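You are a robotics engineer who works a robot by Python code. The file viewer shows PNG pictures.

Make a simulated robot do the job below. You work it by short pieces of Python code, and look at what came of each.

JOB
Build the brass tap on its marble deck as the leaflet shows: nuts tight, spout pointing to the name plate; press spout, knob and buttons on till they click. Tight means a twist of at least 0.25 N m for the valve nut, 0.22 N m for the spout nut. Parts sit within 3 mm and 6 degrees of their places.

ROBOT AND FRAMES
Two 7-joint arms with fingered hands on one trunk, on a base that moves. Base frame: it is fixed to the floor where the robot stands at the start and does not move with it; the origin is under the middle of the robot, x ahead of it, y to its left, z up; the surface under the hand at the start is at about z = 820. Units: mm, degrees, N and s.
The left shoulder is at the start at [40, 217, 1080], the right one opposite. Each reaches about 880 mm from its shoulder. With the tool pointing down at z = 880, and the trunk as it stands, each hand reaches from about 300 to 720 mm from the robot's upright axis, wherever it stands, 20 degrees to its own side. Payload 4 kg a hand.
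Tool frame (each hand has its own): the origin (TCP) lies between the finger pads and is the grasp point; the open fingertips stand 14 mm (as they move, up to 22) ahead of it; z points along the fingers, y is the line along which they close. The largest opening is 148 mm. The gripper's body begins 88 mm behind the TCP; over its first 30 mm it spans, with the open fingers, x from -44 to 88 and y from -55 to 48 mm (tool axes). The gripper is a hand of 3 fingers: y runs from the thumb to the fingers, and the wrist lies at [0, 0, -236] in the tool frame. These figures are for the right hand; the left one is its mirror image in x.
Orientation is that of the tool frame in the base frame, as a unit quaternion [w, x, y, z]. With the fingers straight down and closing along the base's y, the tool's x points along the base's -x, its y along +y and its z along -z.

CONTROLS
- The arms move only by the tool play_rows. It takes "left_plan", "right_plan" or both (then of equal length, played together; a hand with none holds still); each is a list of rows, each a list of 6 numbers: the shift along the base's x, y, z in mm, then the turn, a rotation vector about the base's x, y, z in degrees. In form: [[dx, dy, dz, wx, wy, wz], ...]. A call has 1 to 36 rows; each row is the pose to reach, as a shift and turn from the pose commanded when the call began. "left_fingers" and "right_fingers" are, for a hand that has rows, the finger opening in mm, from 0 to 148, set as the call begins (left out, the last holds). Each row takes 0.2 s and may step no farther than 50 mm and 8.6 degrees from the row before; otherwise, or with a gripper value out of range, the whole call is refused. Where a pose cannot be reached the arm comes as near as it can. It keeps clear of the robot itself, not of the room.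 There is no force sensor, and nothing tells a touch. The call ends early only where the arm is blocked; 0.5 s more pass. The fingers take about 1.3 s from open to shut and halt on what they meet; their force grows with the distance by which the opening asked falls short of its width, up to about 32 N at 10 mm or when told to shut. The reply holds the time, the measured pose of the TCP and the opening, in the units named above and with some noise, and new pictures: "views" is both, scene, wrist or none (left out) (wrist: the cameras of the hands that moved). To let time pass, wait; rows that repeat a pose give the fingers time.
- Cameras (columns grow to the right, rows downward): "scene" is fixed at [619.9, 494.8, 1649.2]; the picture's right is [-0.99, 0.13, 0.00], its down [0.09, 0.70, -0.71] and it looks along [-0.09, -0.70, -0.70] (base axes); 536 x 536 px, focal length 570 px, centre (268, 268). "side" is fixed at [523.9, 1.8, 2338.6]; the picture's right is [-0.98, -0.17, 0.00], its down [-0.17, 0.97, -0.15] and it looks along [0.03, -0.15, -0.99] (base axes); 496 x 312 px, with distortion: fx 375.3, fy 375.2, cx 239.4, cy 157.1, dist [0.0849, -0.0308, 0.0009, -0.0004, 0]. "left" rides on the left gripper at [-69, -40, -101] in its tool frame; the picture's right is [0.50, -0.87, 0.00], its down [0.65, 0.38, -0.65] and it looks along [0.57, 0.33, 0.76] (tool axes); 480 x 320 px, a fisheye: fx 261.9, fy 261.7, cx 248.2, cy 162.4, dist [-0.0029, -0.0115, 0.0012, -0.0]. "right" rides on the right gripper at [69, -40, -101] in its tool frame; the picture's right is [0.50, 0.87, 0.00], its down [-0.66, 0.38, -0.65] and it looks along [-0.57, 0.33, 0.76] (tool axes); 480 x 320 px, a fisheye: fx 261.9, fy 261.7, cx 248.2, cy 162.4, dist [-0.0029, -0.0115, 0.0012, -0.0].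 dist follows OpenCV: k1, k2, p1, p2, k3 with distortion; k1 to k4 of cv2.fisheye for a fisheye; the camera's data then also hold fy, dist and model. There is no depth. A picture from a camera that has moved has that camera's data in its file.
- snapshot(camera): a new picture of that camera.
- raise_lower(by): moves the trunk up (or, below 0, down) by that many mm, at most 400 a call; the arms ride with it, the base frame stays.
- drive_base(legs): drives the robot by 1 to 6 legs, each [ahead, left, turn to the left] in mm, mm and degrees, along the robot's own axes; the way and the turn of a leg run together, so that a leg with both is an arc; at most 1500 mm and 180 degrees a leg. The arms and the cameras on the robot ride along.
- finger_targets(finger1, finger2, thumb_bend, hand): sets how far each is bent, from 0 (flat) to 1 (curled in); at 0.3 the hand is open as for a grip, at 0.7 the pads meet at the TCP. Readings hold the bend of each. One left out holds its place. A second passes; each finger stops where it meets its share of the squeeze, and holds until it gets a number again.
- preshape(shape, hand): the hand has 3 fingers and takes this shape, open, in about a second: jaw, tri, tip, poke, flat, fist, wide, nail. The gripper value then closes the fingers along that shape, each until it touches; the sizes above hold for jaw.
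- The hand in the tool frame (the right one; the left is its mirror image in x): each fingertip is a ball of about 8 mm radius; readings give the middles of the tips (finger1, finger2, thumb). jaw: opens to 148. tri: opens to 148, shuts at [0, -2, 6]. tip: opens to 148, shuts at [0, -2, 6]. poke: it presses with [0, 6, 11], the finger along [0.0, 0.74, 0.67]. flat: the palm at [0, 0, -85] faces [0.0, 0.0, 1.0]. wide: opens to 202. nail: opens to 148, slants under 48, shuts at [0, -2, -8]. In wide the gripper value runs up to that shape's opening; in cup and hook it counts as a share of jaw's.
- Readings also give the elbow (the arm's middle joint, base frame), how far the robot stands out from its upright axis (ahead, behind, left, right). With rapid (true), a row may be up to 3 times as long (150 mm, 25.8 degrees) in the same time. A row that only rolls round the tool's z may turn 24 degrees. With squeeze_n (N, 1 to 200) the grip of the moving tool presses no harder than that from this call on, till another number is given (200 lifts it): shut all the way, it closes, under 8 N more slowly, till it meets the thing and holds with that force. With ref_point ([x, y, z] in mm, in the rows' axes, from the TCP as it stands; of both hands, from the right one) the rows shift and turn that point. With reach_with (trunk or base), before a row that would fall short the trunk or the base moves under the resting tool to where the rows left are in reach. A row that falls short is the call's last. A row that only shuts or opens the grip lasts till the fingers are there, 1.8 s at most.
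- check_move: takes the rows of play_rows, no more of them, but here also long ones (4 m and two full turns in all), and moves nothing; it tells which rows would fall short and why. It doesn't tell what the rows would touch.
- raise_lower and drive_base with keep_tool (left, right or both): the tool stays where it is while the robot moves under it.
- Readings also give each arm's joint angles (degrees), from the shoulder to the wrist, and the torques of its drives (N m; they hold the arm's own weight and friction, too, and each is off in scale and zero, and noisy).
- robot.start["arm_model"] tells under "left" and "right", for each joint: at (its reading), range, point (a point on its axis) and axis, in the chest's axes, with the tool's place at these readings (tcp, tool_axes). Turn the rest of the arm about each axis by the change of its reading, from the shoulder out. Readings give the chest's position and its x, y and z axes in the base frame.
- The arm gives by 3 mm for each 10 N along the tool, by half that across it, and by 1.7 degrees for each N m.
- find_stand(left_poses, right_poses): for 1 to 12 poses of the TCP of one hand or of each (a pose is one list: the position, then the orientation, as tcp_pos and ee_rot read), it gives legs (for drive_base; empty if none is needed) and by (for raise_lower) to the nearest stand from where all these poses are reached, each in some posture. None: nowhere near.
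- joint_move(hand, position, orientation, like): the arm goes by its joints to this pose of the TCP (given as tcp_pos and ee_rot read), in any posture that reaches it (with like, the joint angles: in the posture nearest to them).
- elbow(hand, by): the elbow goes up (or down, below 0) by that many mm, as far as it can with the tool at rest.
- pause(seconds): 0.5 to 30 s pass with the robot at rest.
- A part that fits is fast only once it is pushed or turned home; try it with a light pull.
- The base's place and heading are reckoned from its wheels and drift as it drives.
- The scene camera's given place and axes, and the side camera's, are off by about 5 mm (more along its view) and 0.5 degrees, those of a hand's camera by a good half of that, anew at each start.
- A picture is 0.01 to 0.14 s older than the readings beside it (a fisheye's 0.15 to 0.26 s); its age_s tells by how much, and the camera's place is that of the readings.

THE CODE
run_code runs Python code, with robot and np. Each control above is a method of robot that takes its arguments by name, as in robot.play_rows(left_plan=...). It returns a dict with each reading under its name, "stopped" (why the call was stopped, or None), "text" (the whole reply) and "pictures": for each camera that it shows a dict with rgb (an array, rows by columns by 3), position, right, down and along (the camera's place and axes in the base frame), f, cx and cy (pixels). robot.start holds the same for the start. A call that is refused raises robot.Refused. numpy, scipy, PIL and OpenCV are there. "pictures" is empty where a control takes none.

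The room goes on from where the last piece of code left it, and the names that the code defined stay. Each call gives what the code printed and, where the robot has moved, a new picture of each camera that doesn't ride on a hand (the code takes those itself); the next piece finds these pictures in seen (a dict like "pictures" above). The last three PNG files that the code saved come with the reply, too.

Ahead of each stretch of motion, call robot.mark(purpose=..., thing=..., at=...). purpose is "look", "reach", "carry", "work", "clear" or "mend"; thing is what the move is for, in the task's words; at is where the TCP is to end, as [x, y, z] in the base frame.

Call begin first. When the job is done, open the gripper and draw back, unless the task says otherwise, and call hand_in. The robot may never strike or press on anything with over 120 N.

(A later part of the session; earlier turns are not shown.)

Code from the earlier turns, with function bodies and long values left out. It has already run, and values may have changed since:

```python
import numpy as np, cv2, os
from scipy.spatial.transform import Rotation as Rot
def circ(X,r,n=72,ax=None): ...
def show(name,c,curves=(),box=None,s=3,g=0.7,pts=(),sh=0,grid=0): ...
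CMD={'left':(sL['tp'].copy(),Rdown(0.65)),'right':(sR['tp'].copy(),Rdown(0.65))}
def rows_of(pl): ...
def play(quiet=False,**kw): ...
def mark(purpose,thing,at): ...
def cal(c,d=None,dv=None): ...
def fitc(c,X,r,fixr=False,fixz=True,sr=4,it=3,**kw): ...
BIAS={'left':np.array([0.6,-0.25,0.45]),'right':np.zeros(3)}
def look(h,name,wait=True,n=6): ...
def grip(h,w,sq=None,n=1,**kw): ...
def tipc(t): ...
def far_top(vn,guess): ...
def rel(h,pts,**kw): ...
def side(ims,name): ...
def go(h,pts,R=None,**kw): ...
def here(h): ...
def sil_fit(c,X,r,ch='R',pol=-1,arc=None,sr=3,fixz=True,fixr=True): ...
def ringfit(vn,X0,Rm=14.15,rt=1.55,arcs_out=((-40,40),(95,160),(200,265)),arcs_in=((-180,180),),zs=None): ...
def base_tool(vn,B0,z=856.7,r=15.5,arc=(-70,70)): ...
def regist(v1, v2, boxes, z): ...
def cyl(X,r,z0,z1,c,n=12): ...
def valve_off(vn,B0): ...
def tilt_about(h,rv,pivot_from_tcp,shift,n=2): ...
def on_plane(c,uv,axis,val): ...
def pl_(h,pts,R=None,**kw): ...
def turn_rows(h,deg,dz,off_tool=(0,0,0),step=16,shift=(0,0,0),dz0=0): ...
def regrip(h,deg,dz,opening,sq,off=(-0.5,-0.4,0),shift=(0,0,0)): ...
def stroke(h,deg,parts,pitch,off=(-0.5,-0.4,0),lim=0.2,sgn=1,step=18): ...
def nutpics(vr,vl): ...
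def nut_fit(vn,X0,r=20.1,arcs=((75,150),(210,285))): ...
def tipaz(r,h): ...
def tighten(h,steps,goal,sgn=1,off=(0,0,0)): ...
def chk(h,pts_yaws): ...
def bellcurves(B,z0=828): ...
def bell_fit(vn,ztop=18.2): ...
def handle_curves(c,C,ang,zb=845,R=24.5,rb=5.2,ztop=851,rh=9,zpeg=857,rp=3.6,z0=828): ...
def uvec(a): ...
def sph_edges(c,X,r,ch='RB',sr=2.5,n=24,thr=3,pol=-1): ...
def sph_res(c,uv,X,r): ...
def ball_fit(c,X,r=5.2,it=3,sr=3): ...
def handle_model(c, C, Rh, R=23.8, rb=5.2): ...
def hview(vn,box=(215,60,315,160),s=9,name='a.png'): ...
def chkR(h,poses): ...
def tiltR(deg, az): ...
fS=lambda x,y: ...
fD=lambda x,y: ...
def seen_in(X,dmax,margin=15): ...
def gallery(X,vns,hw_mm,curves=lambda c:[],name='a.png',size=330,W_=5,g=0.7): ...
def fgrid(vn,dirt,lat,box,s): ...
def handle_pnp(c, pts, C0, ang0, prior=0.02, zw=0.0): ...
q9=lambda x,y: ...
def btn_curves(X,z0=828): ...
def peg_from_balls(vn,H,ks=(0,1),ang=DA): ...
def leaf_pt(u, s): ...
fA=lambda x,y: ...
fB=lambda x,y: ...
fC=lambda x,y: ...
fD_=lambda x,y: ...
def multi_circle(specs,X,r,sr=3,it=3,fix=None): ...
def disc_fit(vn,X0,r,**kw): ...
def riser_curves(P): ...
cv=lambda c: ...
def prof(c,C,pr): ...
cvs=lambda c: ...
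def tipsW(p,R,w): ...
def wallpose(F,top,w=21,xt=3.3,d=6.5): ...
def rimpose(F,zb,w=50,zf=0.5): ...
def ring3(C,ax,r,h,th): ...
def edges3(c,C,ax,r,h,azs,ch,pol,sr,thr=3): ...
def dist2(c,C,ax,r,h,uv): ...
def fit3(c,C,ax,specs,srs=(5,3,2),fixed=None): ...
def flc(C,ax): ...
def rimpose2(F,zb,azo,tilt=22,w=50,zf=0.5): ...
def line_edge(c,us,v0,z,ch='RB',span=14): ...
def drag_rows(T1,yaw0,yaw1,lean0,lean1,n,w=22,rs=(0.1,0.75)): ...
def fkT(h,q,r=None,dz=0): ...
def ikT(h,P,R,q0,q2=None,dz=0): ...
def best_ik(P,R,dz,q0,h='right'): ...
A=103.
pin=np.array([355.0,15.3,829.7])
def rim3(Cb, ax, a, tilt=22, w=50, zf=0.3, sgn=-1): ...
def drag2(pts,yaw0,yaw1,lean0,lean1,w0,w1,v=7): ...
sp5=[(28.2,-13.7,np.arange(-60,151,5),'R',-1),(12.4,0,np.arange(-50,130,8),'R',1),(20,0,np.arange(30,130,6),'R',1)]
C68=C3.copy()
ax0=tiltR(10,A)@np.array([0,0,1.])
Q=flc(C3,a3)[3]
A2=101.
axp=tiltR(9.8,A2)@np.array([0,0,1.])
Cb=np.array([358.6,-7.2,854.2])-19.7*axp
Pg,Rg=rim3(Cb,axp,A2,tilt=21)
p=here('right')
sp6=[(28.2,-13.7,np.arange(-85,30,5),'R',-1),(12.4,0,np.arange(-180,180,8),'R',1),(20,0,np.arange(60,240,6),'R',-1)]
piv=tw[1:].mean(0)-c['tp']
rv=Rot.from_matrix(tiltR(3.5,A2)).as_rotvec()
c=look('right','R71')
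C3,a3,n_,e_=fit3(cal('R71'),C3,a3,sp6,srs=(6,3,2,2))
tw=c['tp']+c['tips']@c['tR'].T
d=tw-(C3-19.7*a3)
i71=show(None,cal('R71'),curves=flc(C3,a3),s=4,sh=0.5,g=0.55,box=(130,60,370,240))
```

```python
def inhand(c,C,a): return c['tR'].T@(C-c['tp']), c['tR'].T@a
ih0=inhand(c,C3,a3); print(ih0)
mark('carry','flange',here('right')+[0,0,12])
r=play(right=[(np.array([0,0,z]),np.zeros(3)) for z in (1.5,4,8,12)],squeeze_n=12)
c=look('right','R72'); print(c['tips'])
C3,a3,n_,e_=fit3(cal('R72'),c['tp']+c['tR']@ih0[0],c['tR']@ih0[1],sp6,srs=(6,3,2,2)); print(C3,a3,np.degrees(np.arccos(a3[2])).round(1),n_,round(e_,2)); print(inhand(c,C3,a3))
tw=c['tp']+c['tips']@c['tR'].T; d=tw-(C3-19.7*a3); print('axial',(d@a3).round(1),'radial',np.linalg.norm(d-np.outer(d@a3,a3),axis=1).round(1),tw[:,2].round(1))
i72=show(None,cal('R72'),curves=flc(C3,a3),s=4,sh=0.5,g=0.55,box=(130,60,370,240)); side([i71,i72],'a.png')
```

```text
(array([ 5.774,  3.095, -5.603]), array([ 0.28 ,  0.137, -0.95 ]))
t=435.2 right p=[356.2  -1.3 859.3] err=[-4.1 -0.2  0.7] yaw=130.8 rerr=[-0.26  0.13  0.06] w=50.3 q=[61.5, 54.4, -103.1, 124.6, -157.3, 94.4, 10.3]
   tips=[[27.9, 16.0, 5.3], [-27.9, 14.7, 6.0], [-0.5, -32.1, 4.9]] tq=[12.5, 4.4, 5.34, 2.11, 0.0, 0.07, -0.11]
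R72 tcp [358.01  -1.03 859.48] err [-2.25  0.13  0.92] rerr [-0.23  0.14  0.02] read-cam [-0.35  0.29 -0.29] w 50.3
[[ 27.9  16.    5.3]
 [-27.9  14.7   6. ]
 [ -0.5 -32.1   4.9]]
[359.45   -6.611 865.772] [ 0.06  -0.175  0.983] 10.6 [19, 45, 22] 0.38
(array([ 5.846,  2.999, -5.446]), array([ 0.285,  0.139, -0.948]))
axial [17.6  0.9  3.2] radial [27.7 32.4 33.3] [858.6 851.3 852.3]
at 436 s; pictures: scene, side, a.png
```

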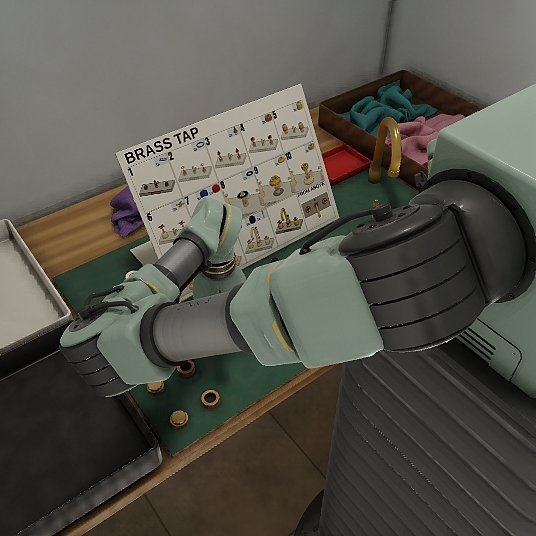

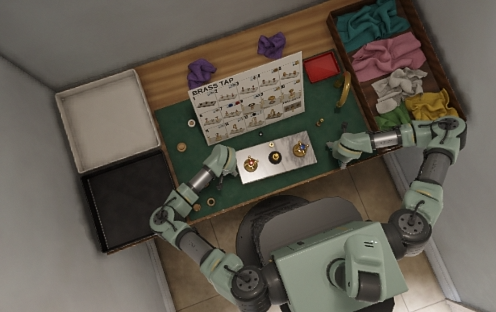

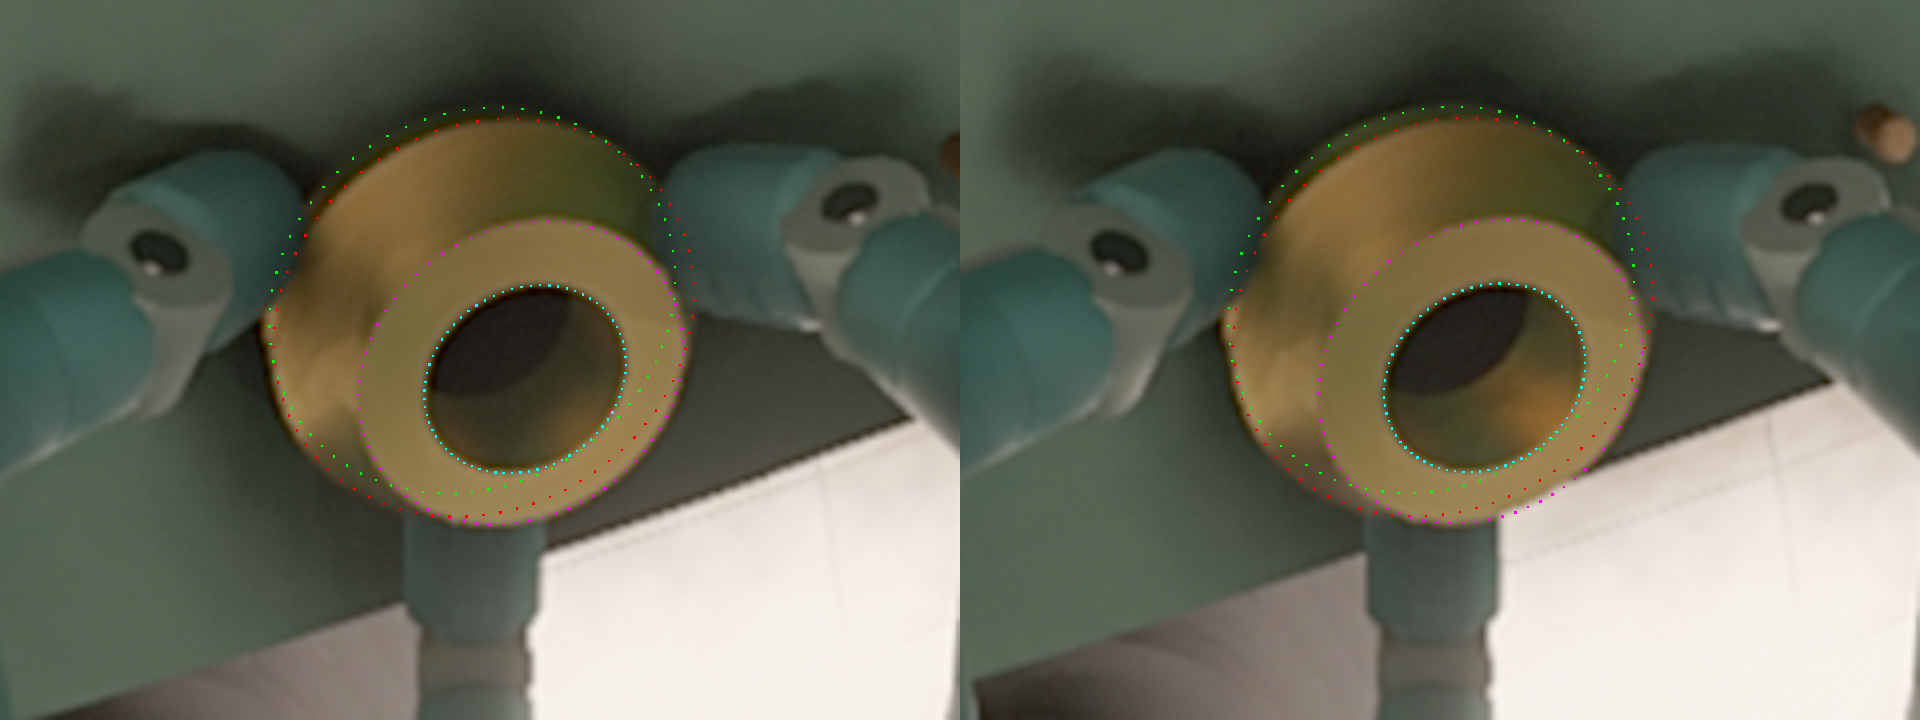

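```python
aH=c['tR'].T@(np.array([0.046,-0.171,0.984])); aH/=np.linalg.norm(aH); CH_=np.array([5.8,3.05,-5.5]); UH=CH_-19.7*aH
Rnow=CMD['right'][1]; Rlev=Rot.align_vectors([[0,0,1.]],[Rnow@aH])[0].as_matrix()@Rnow
lean_az=np.degrees(np.arctan2(-Rlev[1,2],-Rlev[0,2])); print('lean az',lean_az,'tilt',np.degrees(np.arccos(-Rlev[2,2])))
Rz=Rot.from_euler('z',-2.8-lean_az,degrees=True).as_matrix()@Rlev
RSx=np.array([425.7,250.5]); Pabove=np.array([RSx[0],RSx[1],932])-Rz@UH; print(Pabove,(Rz@UH))
BIAS['right']=np.array([-1.8,-0.6,1.2])
p=here('right')
pl=pl_('right',[[p[0]+8,p[1]+8,925],[385,80,972],[Pabove[0],Pabove[1]-15,972],Pabove],Rz,v=24,v0=6,v1=5,rad=35,rs=(0.04,0.85),w=7)
print(len(pl)); print(robot.check_move(right_plan=rows_of(pl))['text'])
for dp,rv in pl:
    R=Rot.from_rotvec(rv).as_matrix()@Rnow; U=p+dp+R@UH; print(U.round(0),np.degrees(np.arccos((R@aH)[2])).round(1),end='; ')
```

```text
lean az 102.70160909189971 tilt 18.08421143047323
[430.219 250.339 944.438] [ -4.519   0.161 -12.438]
21
every row is in reach
right fingertips at the last pose, as now bent (base frame): [[416.0, -219.0, 948.0], [461.0, -249.0, 933.0], [411.0, -272.0, 935.0]]
[360.  -3. 853.] 10.4; [361.  -2. 864.] 10.3; [363.   0. 881.] 9.8; [365.   5. 898.] 9.3; [368.  13. 913.] 8.7; [371.  25. 925.] 8.1; [374.  40. 935.] 7.5; [377.  54. 944.] 6.8; [381.  70. 952.] 6.2; [385.  86. 956.] 5.5; [389. 103. 959.] 4.8; [394. 120. 959.] 4.0; [398. 138. 959.] 3.3; [403. 155. 959.] 2.5; [408. 172. 959.] 1.8; [413. 189. 960.] 1.0; [417. 207. 959.] 0.2; code219:11: RuntimeWarning: invalid value encountered in arccos
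  R=Rot.from_rotvec(rv).as_matrix()@Rnow; U=p+dp+R@UH; print(U.round(0),np.degrees(np.arccos((R@aH)[2])).round(1),end='; ')
[423. 227. 955.] nan; [425. 242. 944.] nan; [426. 248. 936.] nan; [426. 250. 932.] nan;
at 436 s; pictures: scene, side
```

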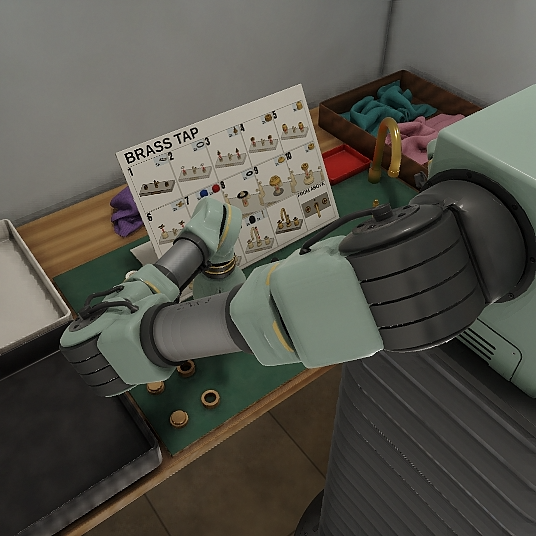

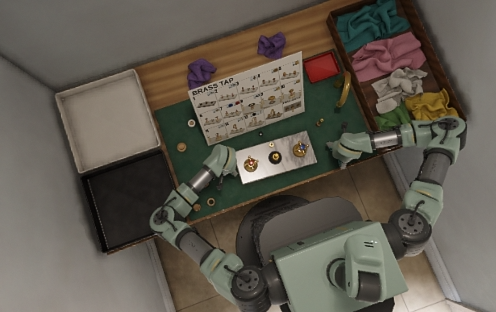

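```python
mark('carry','flange',Pabove)
r=play(right=pl,squeeze_n=12)
c=look('right','R73'); print(c['tips'])
def shift_sp(sp,d): return [(r_,h,np.array(az)+d,ch,pol) for r_,h,az,ch,pol in sp]
sp7=[(28.2,-13.7,np.arange(-85,30,5)-105,'R',0),(12.4,0,np.arange(-180,180,8),'R',1),(20,0,np.arange(60,240,6)-105,'RB',0)]
C3,a3,n_,e_=fit3(cal('R73'),c['tp']+c['tR']@CH_,c['tR']@aH,sp7,srs=(4,3,2,2)); print(C3,a3,np.degrees(np.arccos(a3[2])).round(1),n_,round(e_,2)); print(inhand(c,C3,a3))
cvs=flc(C3,a3)+[circ([RSx[0],RSx[1],922.7],7.7,36),circ([RSx[0],RSx[1],888.5],11.3,36),circ([RSx[0],RSx[1],858.7],25,60)]
show('a.png',cal('R73'),curves=cvs,s=5,sh=0.5,g=0.6,box=(100,0,400,240))
```

```text
t=441.2 right p=[428.  250.2 943.8] err=[-4.1 -0.7  0.6] yaw=24.5 rerr=[0.16 0.14 0.24] w=49.4 q=[61.4, 16.1, -75.7, 92.6, -143.5, 125.1, 95.2]
   tips=[[27.5, 14.9, 6.1], [-26.5, 15.6, 6.2], [-0.5, -32.1, 4.9]] tq=[18.36, -0.32, 6.26, 2.31, 0.48, 0.29, -0.08]
R73 tcp [428.9  251.73 943.64] err [-3.12  0.79  0.41] rerr [0.17 0.15 0.17] read-cam [ 0.69 -1.51  0.59] w 49.4
[[ 27.5  14.9   6.1]
 [-26.5  15.6   6.2]
 [ -0.5 -32.1   4.9]]
[422.333 253.462 946.619] [-0.074  0.06   0.995] 5.5 [19, 35, 17] 0.39
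(array([ 5.694,  4.691, -0.744]), array([ 0.31 ,  0.234, -0.921]))
at 442 s; pictures: scene, side, a.png
```

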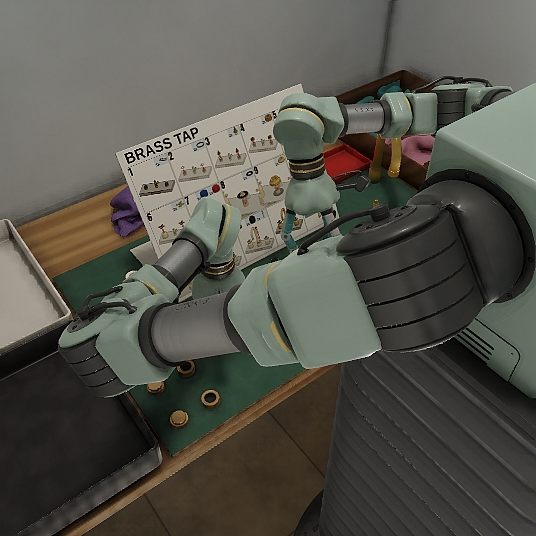

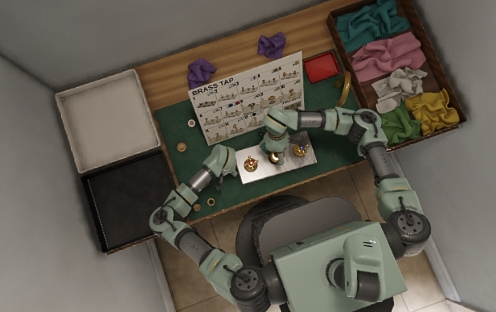

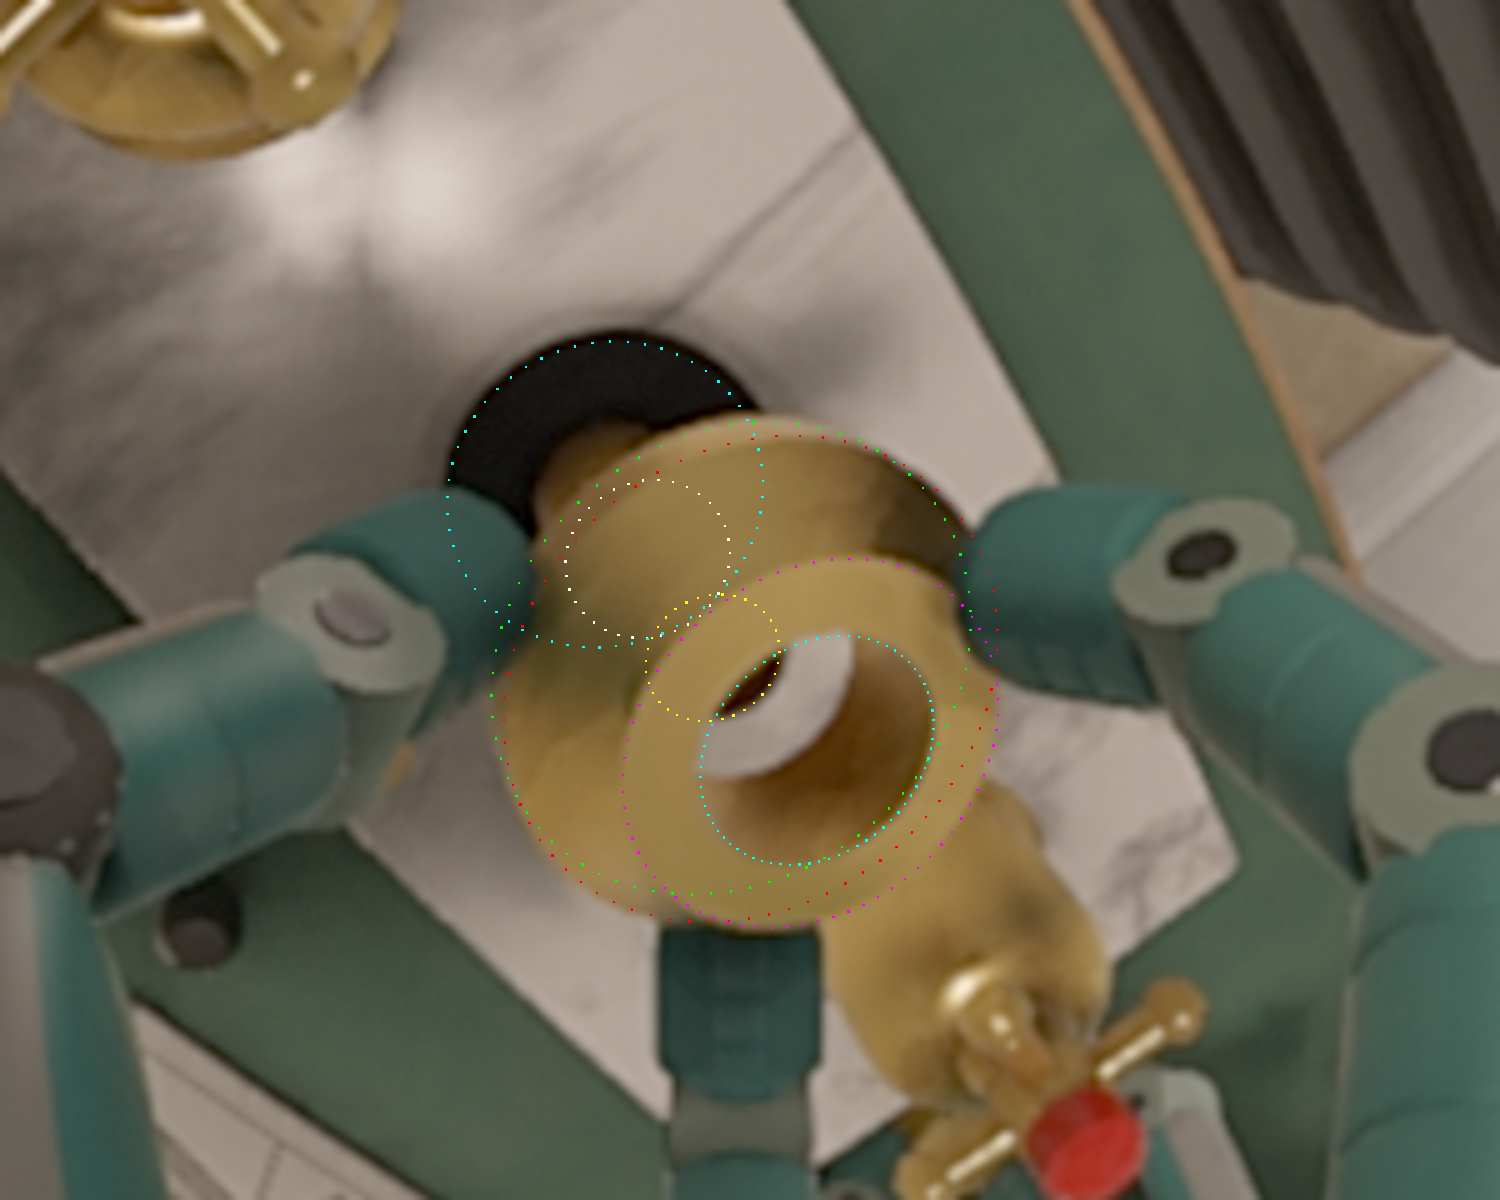

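```python
tw=c['tp']+c['tips']@c['tR'].T; U=C3-19.7*a3; d=tw-U; print('axial',(d@a3).round(1),U)
rv=Rot.align_vectors([[0,0,1.]],[a3])[0].as_rotvec()*0.9
pl=tilt_about('right',rv,U-c['tp'],[RSx[0]-U[0],RSx[1]-U[1],-3.5],n=2)
last=pl[-1]
pl+=[(last[0]+[0,0,-z],last[1]) for z in (6,15,24,29.5)]
mark('carry','flange',here('right')+pl[-1][0])
r=play(right=pl,squeeze_n=12)
ih=inhand(c,C3,a3)
c=look('right','R74',wait=False); print(c['tips'])
C3,a3,n_,e_=fit3(cal('R74'),c['tp']+c['tR']@ih[0],c['tR']@ih[1],sp7,srs=(4,3,2,2)); print(C3,a3,np.degrees(np.arccos(a3[2])).round(1),n_,round(e_,2)); print(inhand(c,C3,a3))
tw=c['tp']+c['tips']@c['tR'].T; U=C3-19.7*a3; d=tw-U; print('axial',(d@a3).round(1),U)
cvs=flc(C3,a3)+[circ([RSx[0],RSx[1],922.7],7.7,36),circ([RSx[0],RSx[1],888.5],11.3,36),circ([RSx[0],RSx[1],858.7],26,60)]
show('a.png',cal('R74'),curves=cvs,s=6,sh=0.5,g=0.6,box=(140,40,360,230))
```

```text
axial [22.6  5.9  4. ] [423.789 252.279 927.008]
t=443.3 right p=[430.7 247.6 911. ] err=[-4.3 -0.7  1.2] yaw=23.9 rerr=[-0.27  0.09  0.13] w=49.4 q=[58.1, 16.0, -75.0, 85.7, -140.9, 121.0, 90.1]
   tips=[[27.5, 14.9, 6.1], [-26.5, 15.6, 6.2], [-0.5, -32.1, 4.9]] tq=[18.2, -0.22, 5.93, 2.78, 0.46, 0.32, -0.03]
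R74 tcp [432.76 248.96 909.84] err [-2.26  0.69  0.04] rerr [-0.27  0.04  0.11] read-cam [-1.05 -1.11  2.26] w 49.4
[[ 27.5  14.9   6.1]
 [-26.5  15.6   6.2]
 [ -0.5 -32.1   4.9]]
[426.475 248.841 915.369] [-0.024  0.044  0.999] 2.9 [14, 35, 24] 0.62
(array([ 7.035,  3.587, -2.777]), array([ 0.309,  0.266, -0.913]))
axial [20.9  4.3  0.9] [426.948 247.983 895.694]
at 443 s; pictures: scene, side, a.png
```

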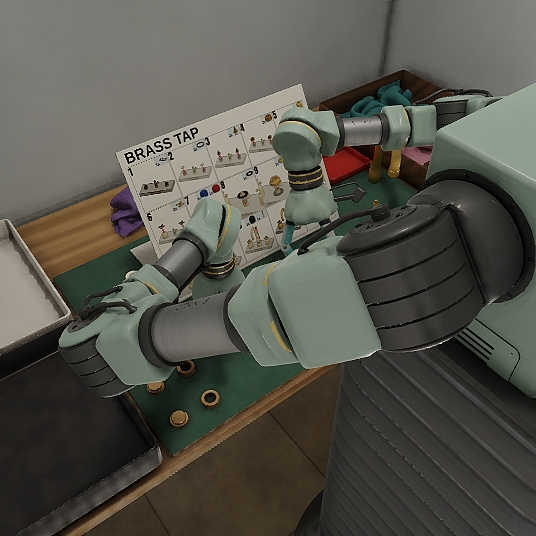

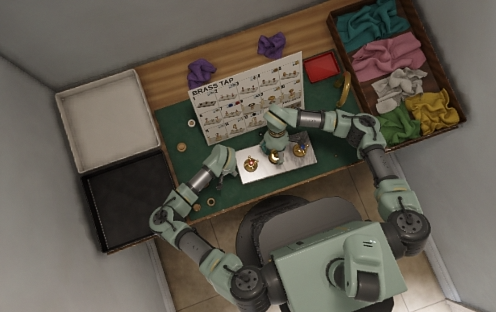

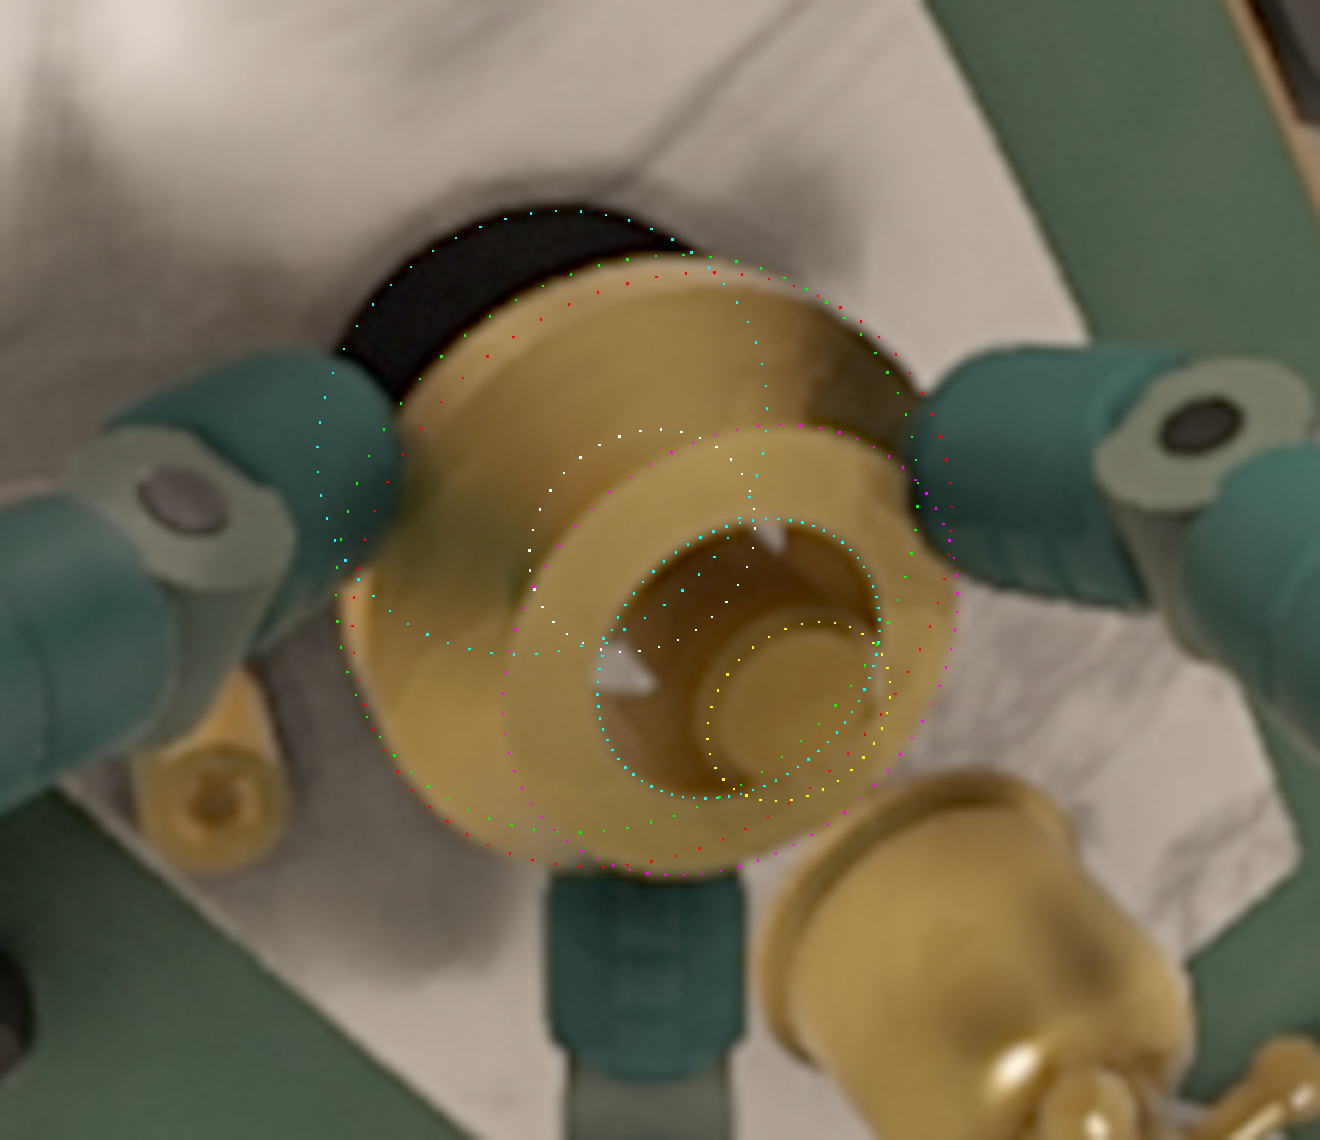

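```python
c=cal('R74')
sp8=[(28.2,-13.7,np.arange(200,300,5),'R',1),(28.2,-13.7,np.arange(310,350,4),'R',1),(28.2,-19.7,np.arange(230,285,4),'R',-1),(12.4,0,np.r_[np.arange(170,215,6),np.arange(235,290,6),np.arange(325,410,6)],'R',1),(20,0,np.arange(85,135,5),'B',1),(20,0,np.arange(15,50,5),'R',-1),(20,0,np.arange(170,215,5),'R',-1),(28.2,-13.7,np.arange(165,195,4),'B',1)]
C3,a3,n_,e_=fit3(c,c['tp']+c['tR']@ih[0],c['tR']@ih[1],sp8,srs=(4,3,2,2)); print(C3,a3,np.degrees(np.arccos(a3[2])).round(1),n_,round(e_,2)); print(inhand(c,C3,a3))
U=C3-19.7*a3; print('U',U)
for z in (920,921.5,922.7):
    X,rr,uv,e=fitc(c,[RSx[0],RSx[1],z],7.7,ch='R',pol=-1,sr=4,arc=(-110,110)); print(X.round(1),round(rr,2),len(uv),round(e,2))
X,rr,uv,e=fitc(c,[RSx[0],RSx[1],857.5],26.5,ch='R',pol=1,sr=4,arc=(-60,70),fixr=True); print('washer',X.round(1),round(rr,2),len(uv),round(e,2))
cvs=flc(C3,a3)+[circ([RSx[0],RSx[1],922.7],7.7,36),ring3(C3,a3,12.4,-19.7,np.linspace(0,6.28,60))[0]]
show('a.png',c,curves=cvs,s=7,sh=0.5,g=0.6,box=(170,60,330,200))
```

```text
[426.541 249.551 914.408] [-0.018  0.035  0.999] 2.3 [12, 4, 14, 33, 9, 7, 5, 6] 0.67
(array([ 6.364,  3.984, -1.869]), array([ 0.308,  0.257, -0.916]))
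U [426.905 248.855 894.723]
[426.4 254.3 920. ] 8.9 13 0.37
[425.5 250.8 921.5] 6.43 26 0.11
[425.6 249.8 922.7] 6.35 26 0.11
washer [425.6 250.2 857.5] 26.5 12 0.09
at 443 s; pictures: a.png
```

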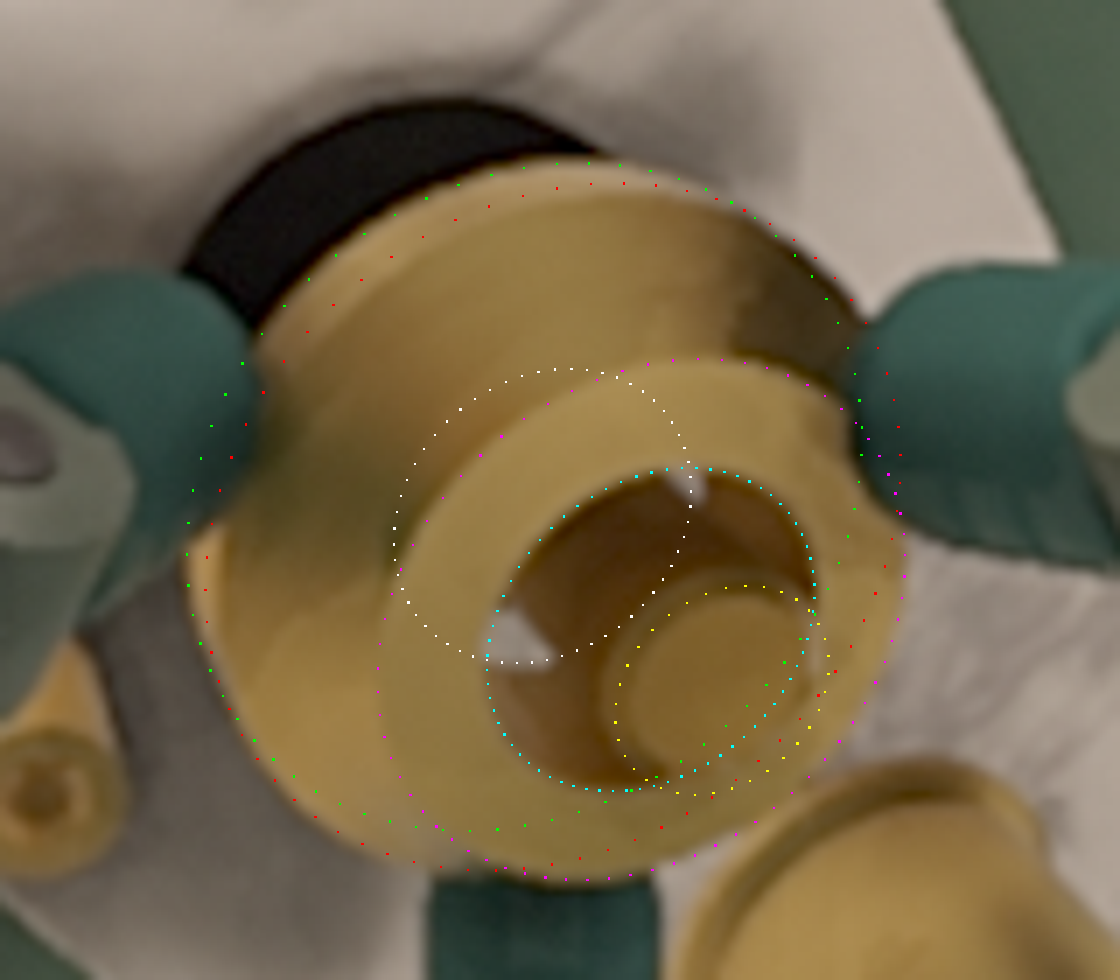

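```python
ih=inhand(c,C3,a3)
mark('carry','flange',here('right')+[-1.1,1.1,-31])
pl=[(np.array([-1.1,1.2,-z]),np.zeros(3)) for z in (1.5,3.5,6,9,13)]
r=play(right=pl,squeeze_n=12)
c=look('right','R75',wait=False); print(c['tips'])
C3,a3,n_,e_=fit3(cal('R75'),c['tp']+c['tR']@ih[0],c['tR']@ih[1],sp8,srs=(4,3,2,2)); print(C3,a3,np.degrees(np.arccos(a3[2])).round(1),n_,round(e_,2)); print(inhand(c,C3,a3))
cvs=flc(C3,a3)+[circ([RSx[0],RSx[1],922.2],6.4,36)]
show('a.png',cal('R75'),curves=cvs,s=7,sh=0.5,g=0.6,box=(170,60,330,200))
```

```text
t=444.7 right p=[430.9 249.7 897.2] err=[-3.   0.2  0.4] yaw=24.1 rerr=[-0.25 -0.07  0.23] w=49.0 q=[56.9, 15.6, -75.3, 84.4, -141.3, 119.5, 89.7]
   tips=[[27.7, 16.4, 5.6], [-27.2, 16.2, 5.5], [-0.3, -30.7, 5.0]] tq=[17.9, -0.8, 5.54, 2.3, 0.36, 0.44, -0.02]
R75 tcp [431.8  250.82 897.68] err [-2.12  1.35  0.87] rerr [-0.25 -0.    0.2 ] read-cam [ 0.82 -0.71 -0.46] w 49.0
[[ 27.7  16.4   5.6]
 [-27.2  16.2   5.5]
 [ -0.3 -30.7   5. ]]
[425.293 251.504 902.268] [-0.013 -0.004  1.   ] 0.8 [16, 3, 14, 29, 5, 7, 5, 5] 0.82
(array([ 6.566,  4.197, -1.782]), array([ 0.32 ,  0.22 , -0.921]))
at 445 s; pictures: scene, side, a.png
```

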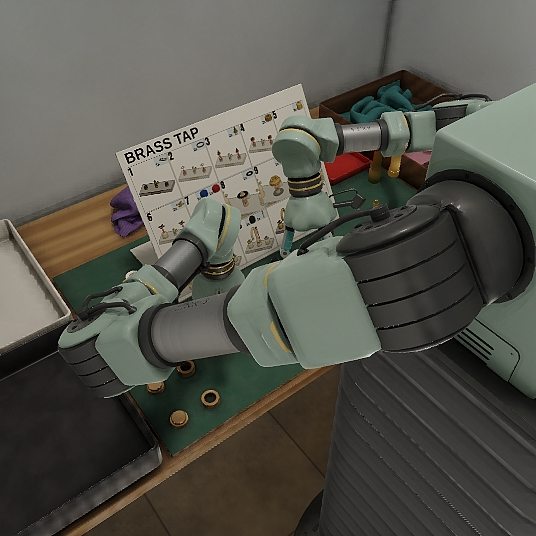

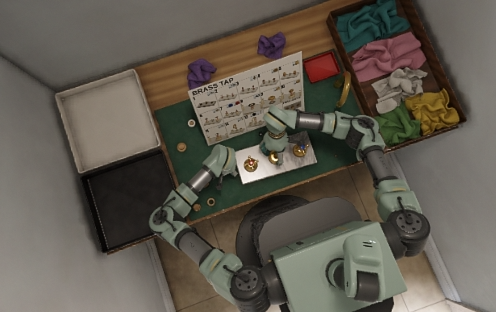

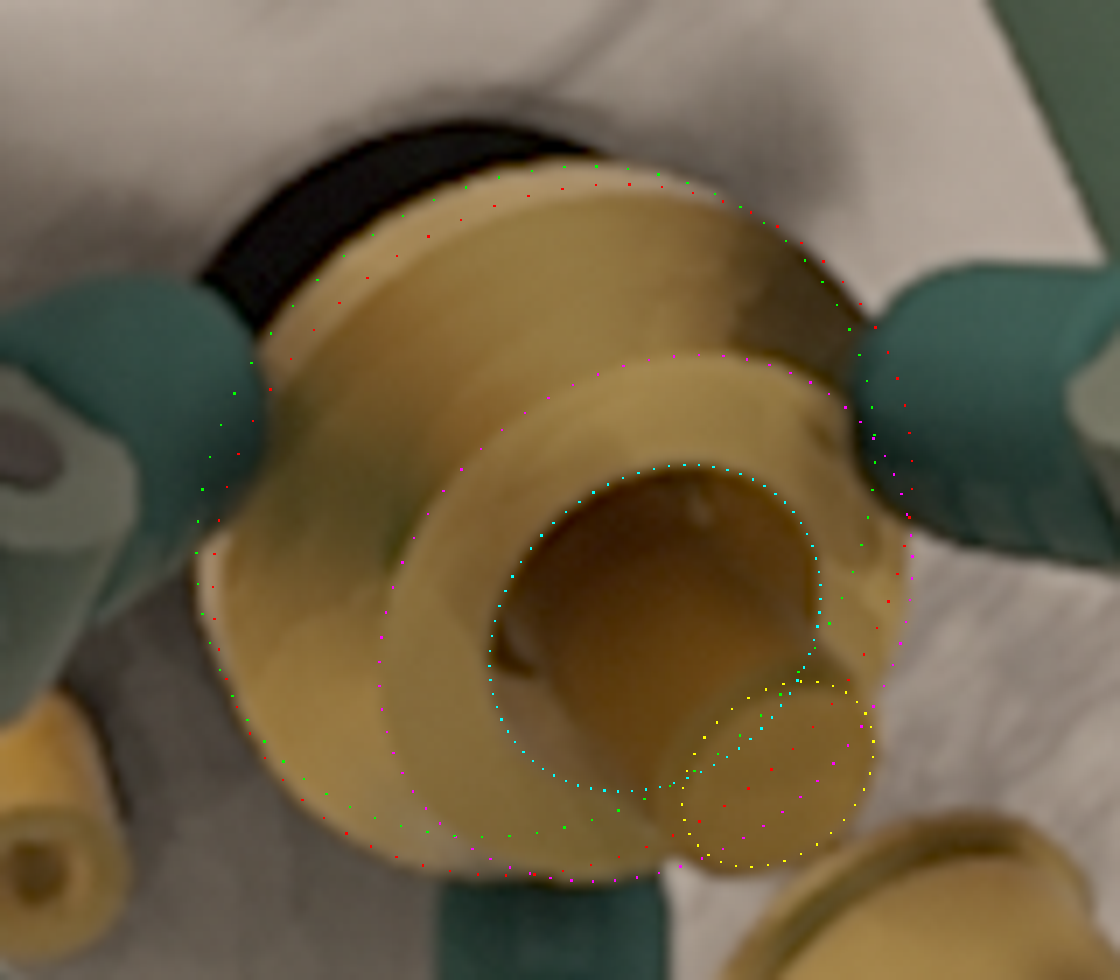

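```python
tw=c['tp']+c['tips']@c['tR'].T; print(tw.round(1))
dz=tw[:,2].min()-865.3; print(dz)
pl=[(np.array([0.2,-0.4,-z]),np.zeros(3)) for z in (3,8,13,dz-1.5,dz)]
r=play(right=pl,squeeze_n=12)
mark('clear','flange',here('right')+[0,0,20])
r=grip('right',60,12,n=2)
r=rel('right',[[0,0,24]],v=10,v0=5,v1=8,squeeze_n=12)
c=look('right','R76',wait=False); print(c['tips'])
C3,a3,n_,e_=fit3(cal('R76'),np.array([RSx[0],RSx[1],878.5]),[0,0,1.],sp8,srs=(5,3,2,2)); print(C3,a3,np.degrees(np.arccos(a3[2])).round(1),n_,round(e_,2))
cvs=flc(np.array([RSx[0],RSx[1],878.7]),[0,0,1.])+[circ([RSx[0],RSx[1],922.2],6.4,36),circ([RSx[0],RSx[1],888.5],11.3,36)]
show('a.png',cal('R76'),curves=cvs,s=7,sh=0.5,g=0.6,box=(150,40,330,220))
```

```text
[[400.  253.3 904.6]
 [446.1 277.8 887.7]
 [442.4 223.9 886.3]]
20.951500300146222
t=446.0 right p=[431.9 249.4 878.3] err=[-2.3  0.3  2.4] yaw=23.9 rerr=[-0.29 -0.07  0.02] w=49.3 q=[55.5, 15.0, -75.8, 81.8, -141.9, 117.3, 89.0]
   tips=[[26.7, 15.6, 5.9], [-27.2, 16.2, 5.5], [-0.3, -30.7, 5.0]] tq=[17.3, -0.83, 4.56, 1.66, 0.09, 0.1, -0.07]
t=447.6 right p=[430.6 250.1 878. ] err=[-3.6  1.   2.1] yaw=24.0 rerr=[-0.27 -0.07  0.12] w=59.3 q=[55.5, 14.8, -75.8, 81.8, -141.8, 117.3, 89.0]
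   tips=[[31.8, 18.3, 5.5], [-31.6, 18.1, 6.0], [-0.3, -34.7, 4.7]] tq=[15.93, 0.7, 3.82, 1.34, -0.44, 0.02, -0.04]
t=448.9 right p=[431.9 248.6 901. ] err=[-2.3 -0.5  1.1] yaw=23.9 rerr=[-0.19  0.    0.11] w=59.4 q=[57.5, 15.8, -75.5, 84.8, -140.8, 119.6, 90.1]
   tips=[[33.0, 19.2, 5.9], [-31.7, 19.1, 6.4], [0.2, -37.4, 6.3]] tq=[17.98, -0.17, 5.49, 2.35, 0.39, 0.31, -0.05]
R76 tcp [432.46 249.9  901.89] err [-1.66  0.83  2.03] rerr [-0.27 -0.03  0.06] read-cam [ 1.34 -1.06 -1.14] w 59.4
[[ 33.   19.2   5.9]
 [-31.7  19.1   6.4]
 [  0.2 -37.4   6.3]]
[425.97  250.508 885.022] [-0.03  -0.063  0.998] 4.0 [9, 0, 13, 30, 3, 7, 5, 8] 0.95
at 449 s; pictures: scene, side, a.png
```

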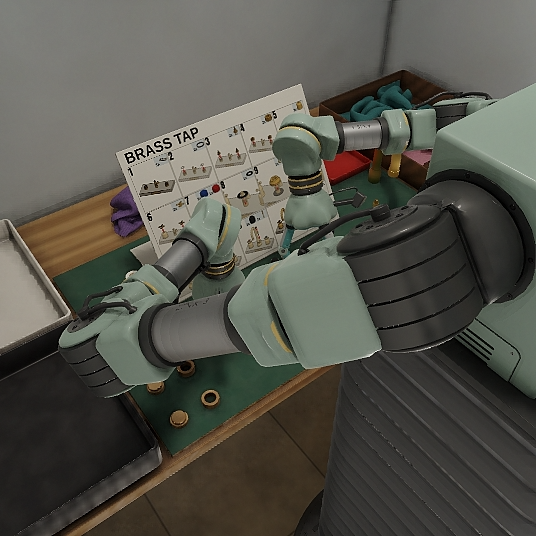

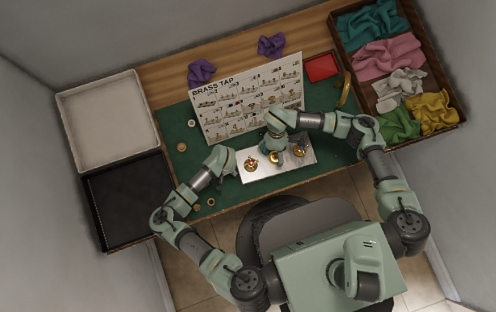

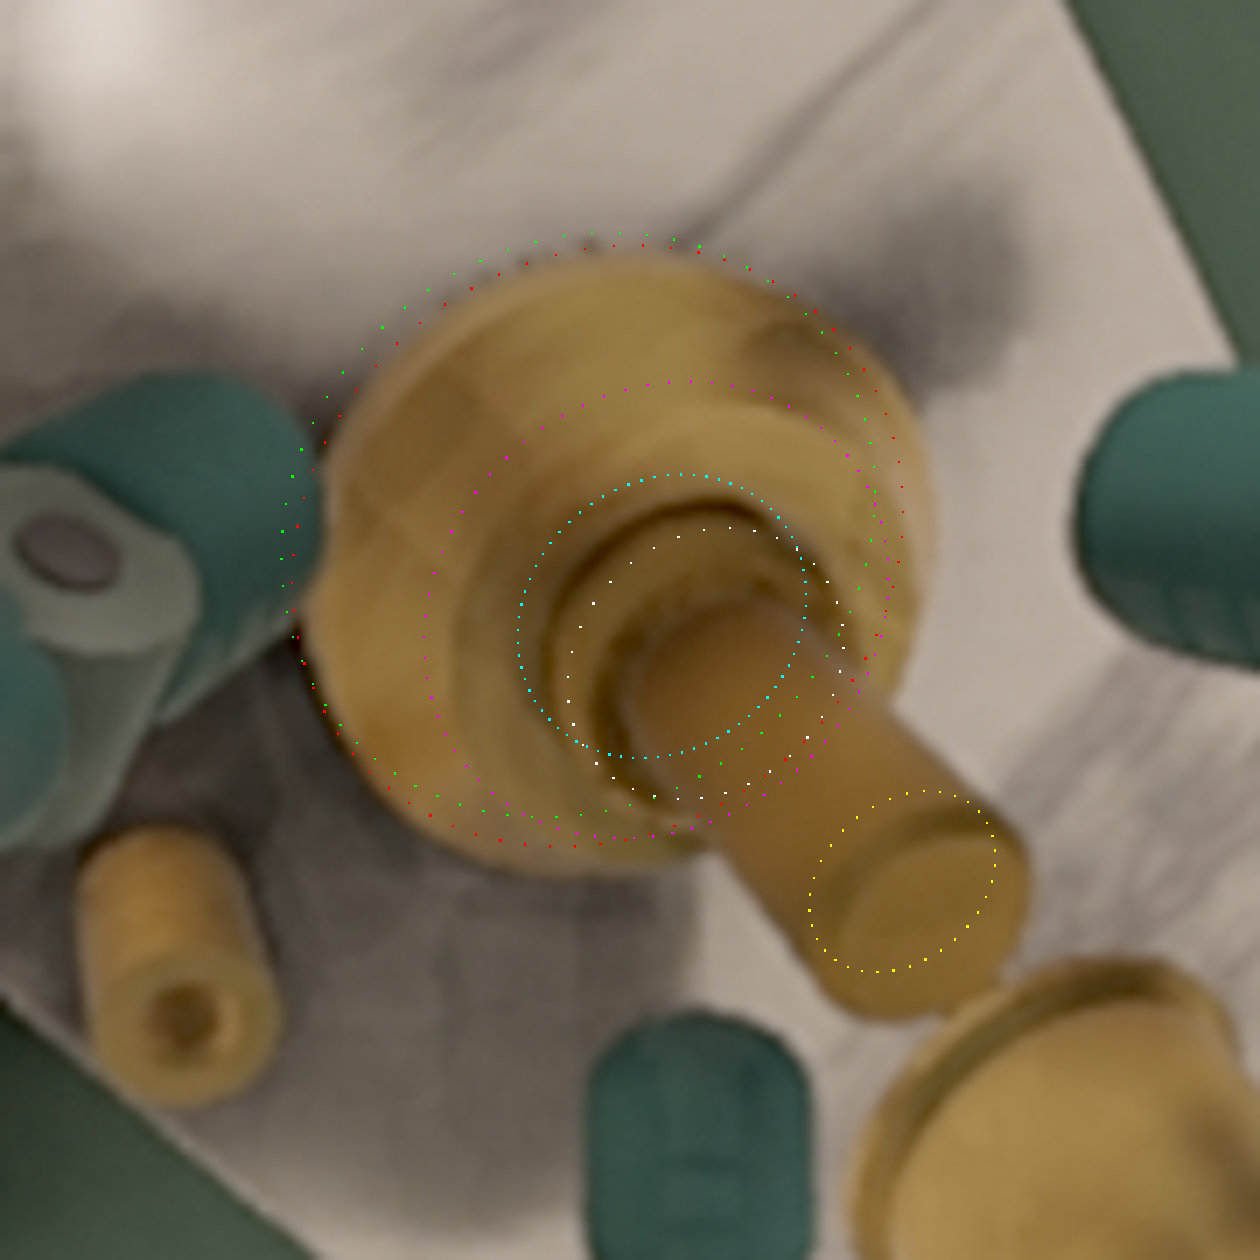

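```python
c=look('right','R77',wait=False)
C3,a3,n_,e_=fit3(cal('R77'),np.array([RSx[0],RSx[1],879.5]),[0,0,1.],sp8,srs=(5,3,2,2)); print(C3,a3,np.degrees(np.arccos(a3[2])).round(1),n_,round(e_,2))
X,rr,uv,e=fitc(cal('R77'),[RSx[0],RSx[1],922.2],6.4,ch='R',pol=-1,sr=4,arc=(-110,110)); print(X.round(1),round(rr,2),len(uv),round(e,2))
show('a.png',cal('R77'),curves=cvs,s=7,sh=0.5,g=0.6,box=(150,40,330,220))
```

```text
R77 tcp [432.46 249.9  901.89] err [-1.66  0.83  2.03] rerr [-0.27 -0.03  0.06] read-cam [ 1.34 -1.06 -1.14] w 59.4
[425.977 250.577 884.925] [-0.03  -0.066  0.997] 4.2 [9, 0, 13, 30, 3, 7, 5, 8] 0.93
[425.7 250.5 922.2] 6.4 4 9
at 449 s; pictures: a.png
```

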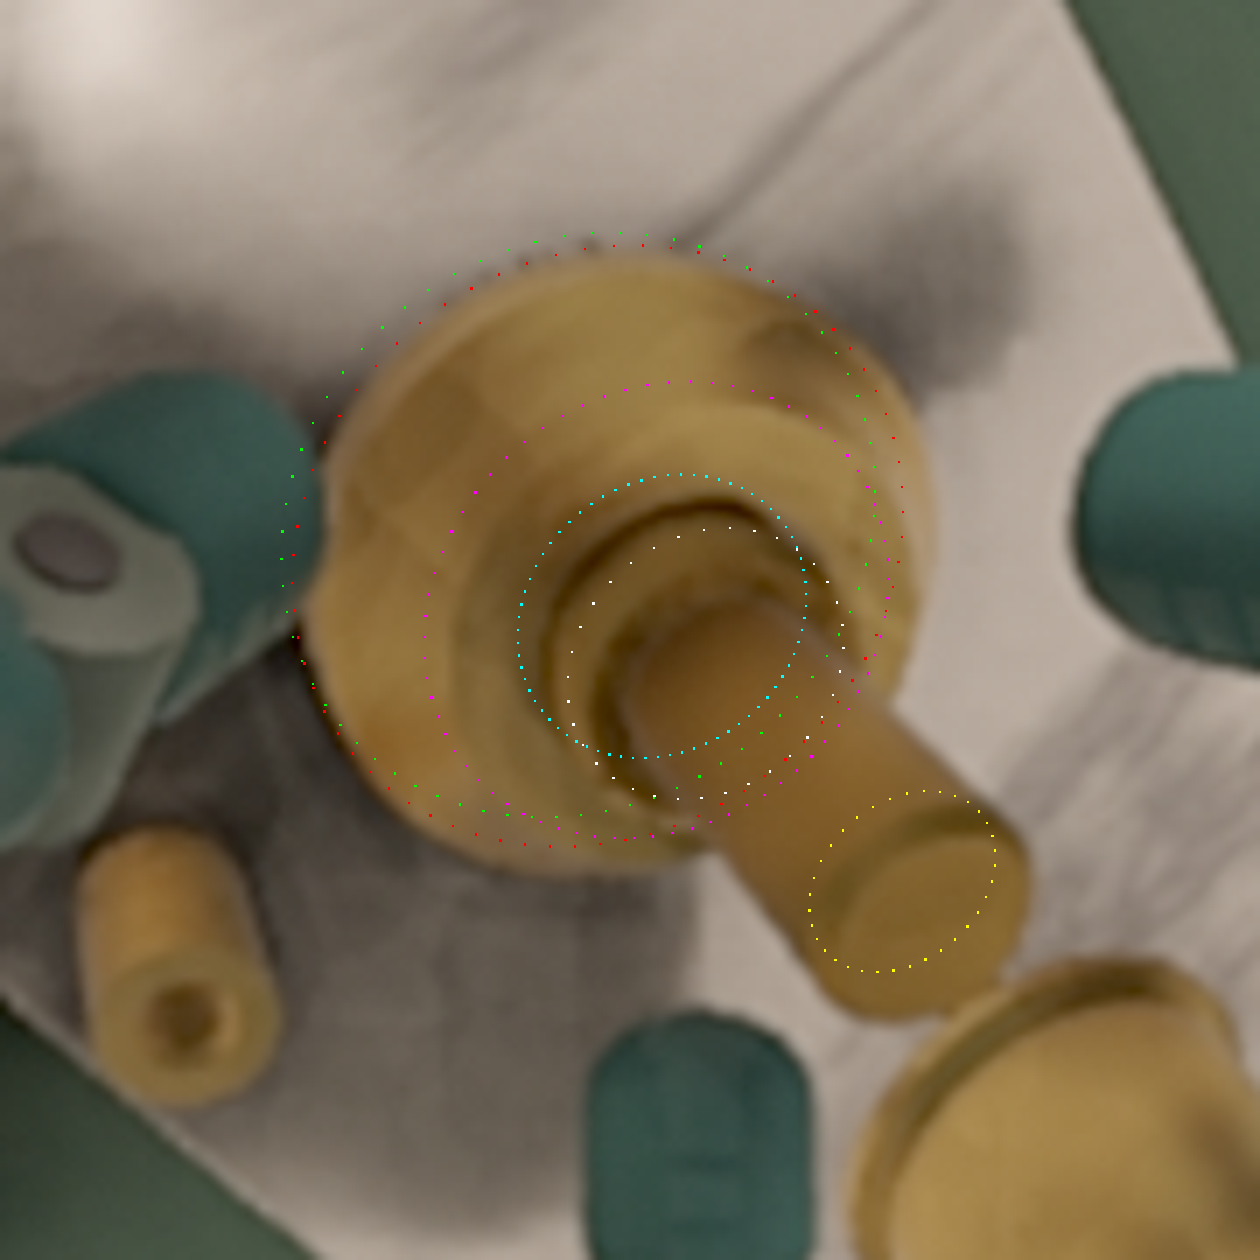

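```python
c=look('right','R77')
C3,a3,n_,e_=fit3(cal('R77'),np.array([RSx[0],RSx[1],879.5]),[0,0,1.],sp8,srs=(5,3,2,2)); print(C3,a3,np.degrees(np.arccos(a3[2])).round(1),n_,round(e_,2))
X,rr,uv,e=fitc(cal('R77'),[RSx[0],RSx[1],922.2],6.4,ch='R',pol=-1,sr=4,arc=(-110,110)); print(X.round(1),round(rr,2),len(uv),round(e,2))
show('a.png',cal('R77'),curves=cvs+[circ([478.2,249,876.4],7.5,36)],s=7,sh=0.5,g=0.6,box=(150,40,330,220))
```

```text
R77 tcp [432.32 250.27 901.7 ] err [-1.8   1.2   1.85] rerr [-0.26 -0.02  0.08] read-cam [ 1.3  -1.14 -1.17] w 59.4
[425.792 250.005 885.276] [-0.029 -0.093  0.995] 5.6 [8, 1, 14, 28, 1, 6, 4, 6] 0.94
[425.5 253.5 922.2] 6.42 18 0.09
at 449 s; pictures: scene, side, a.png
```

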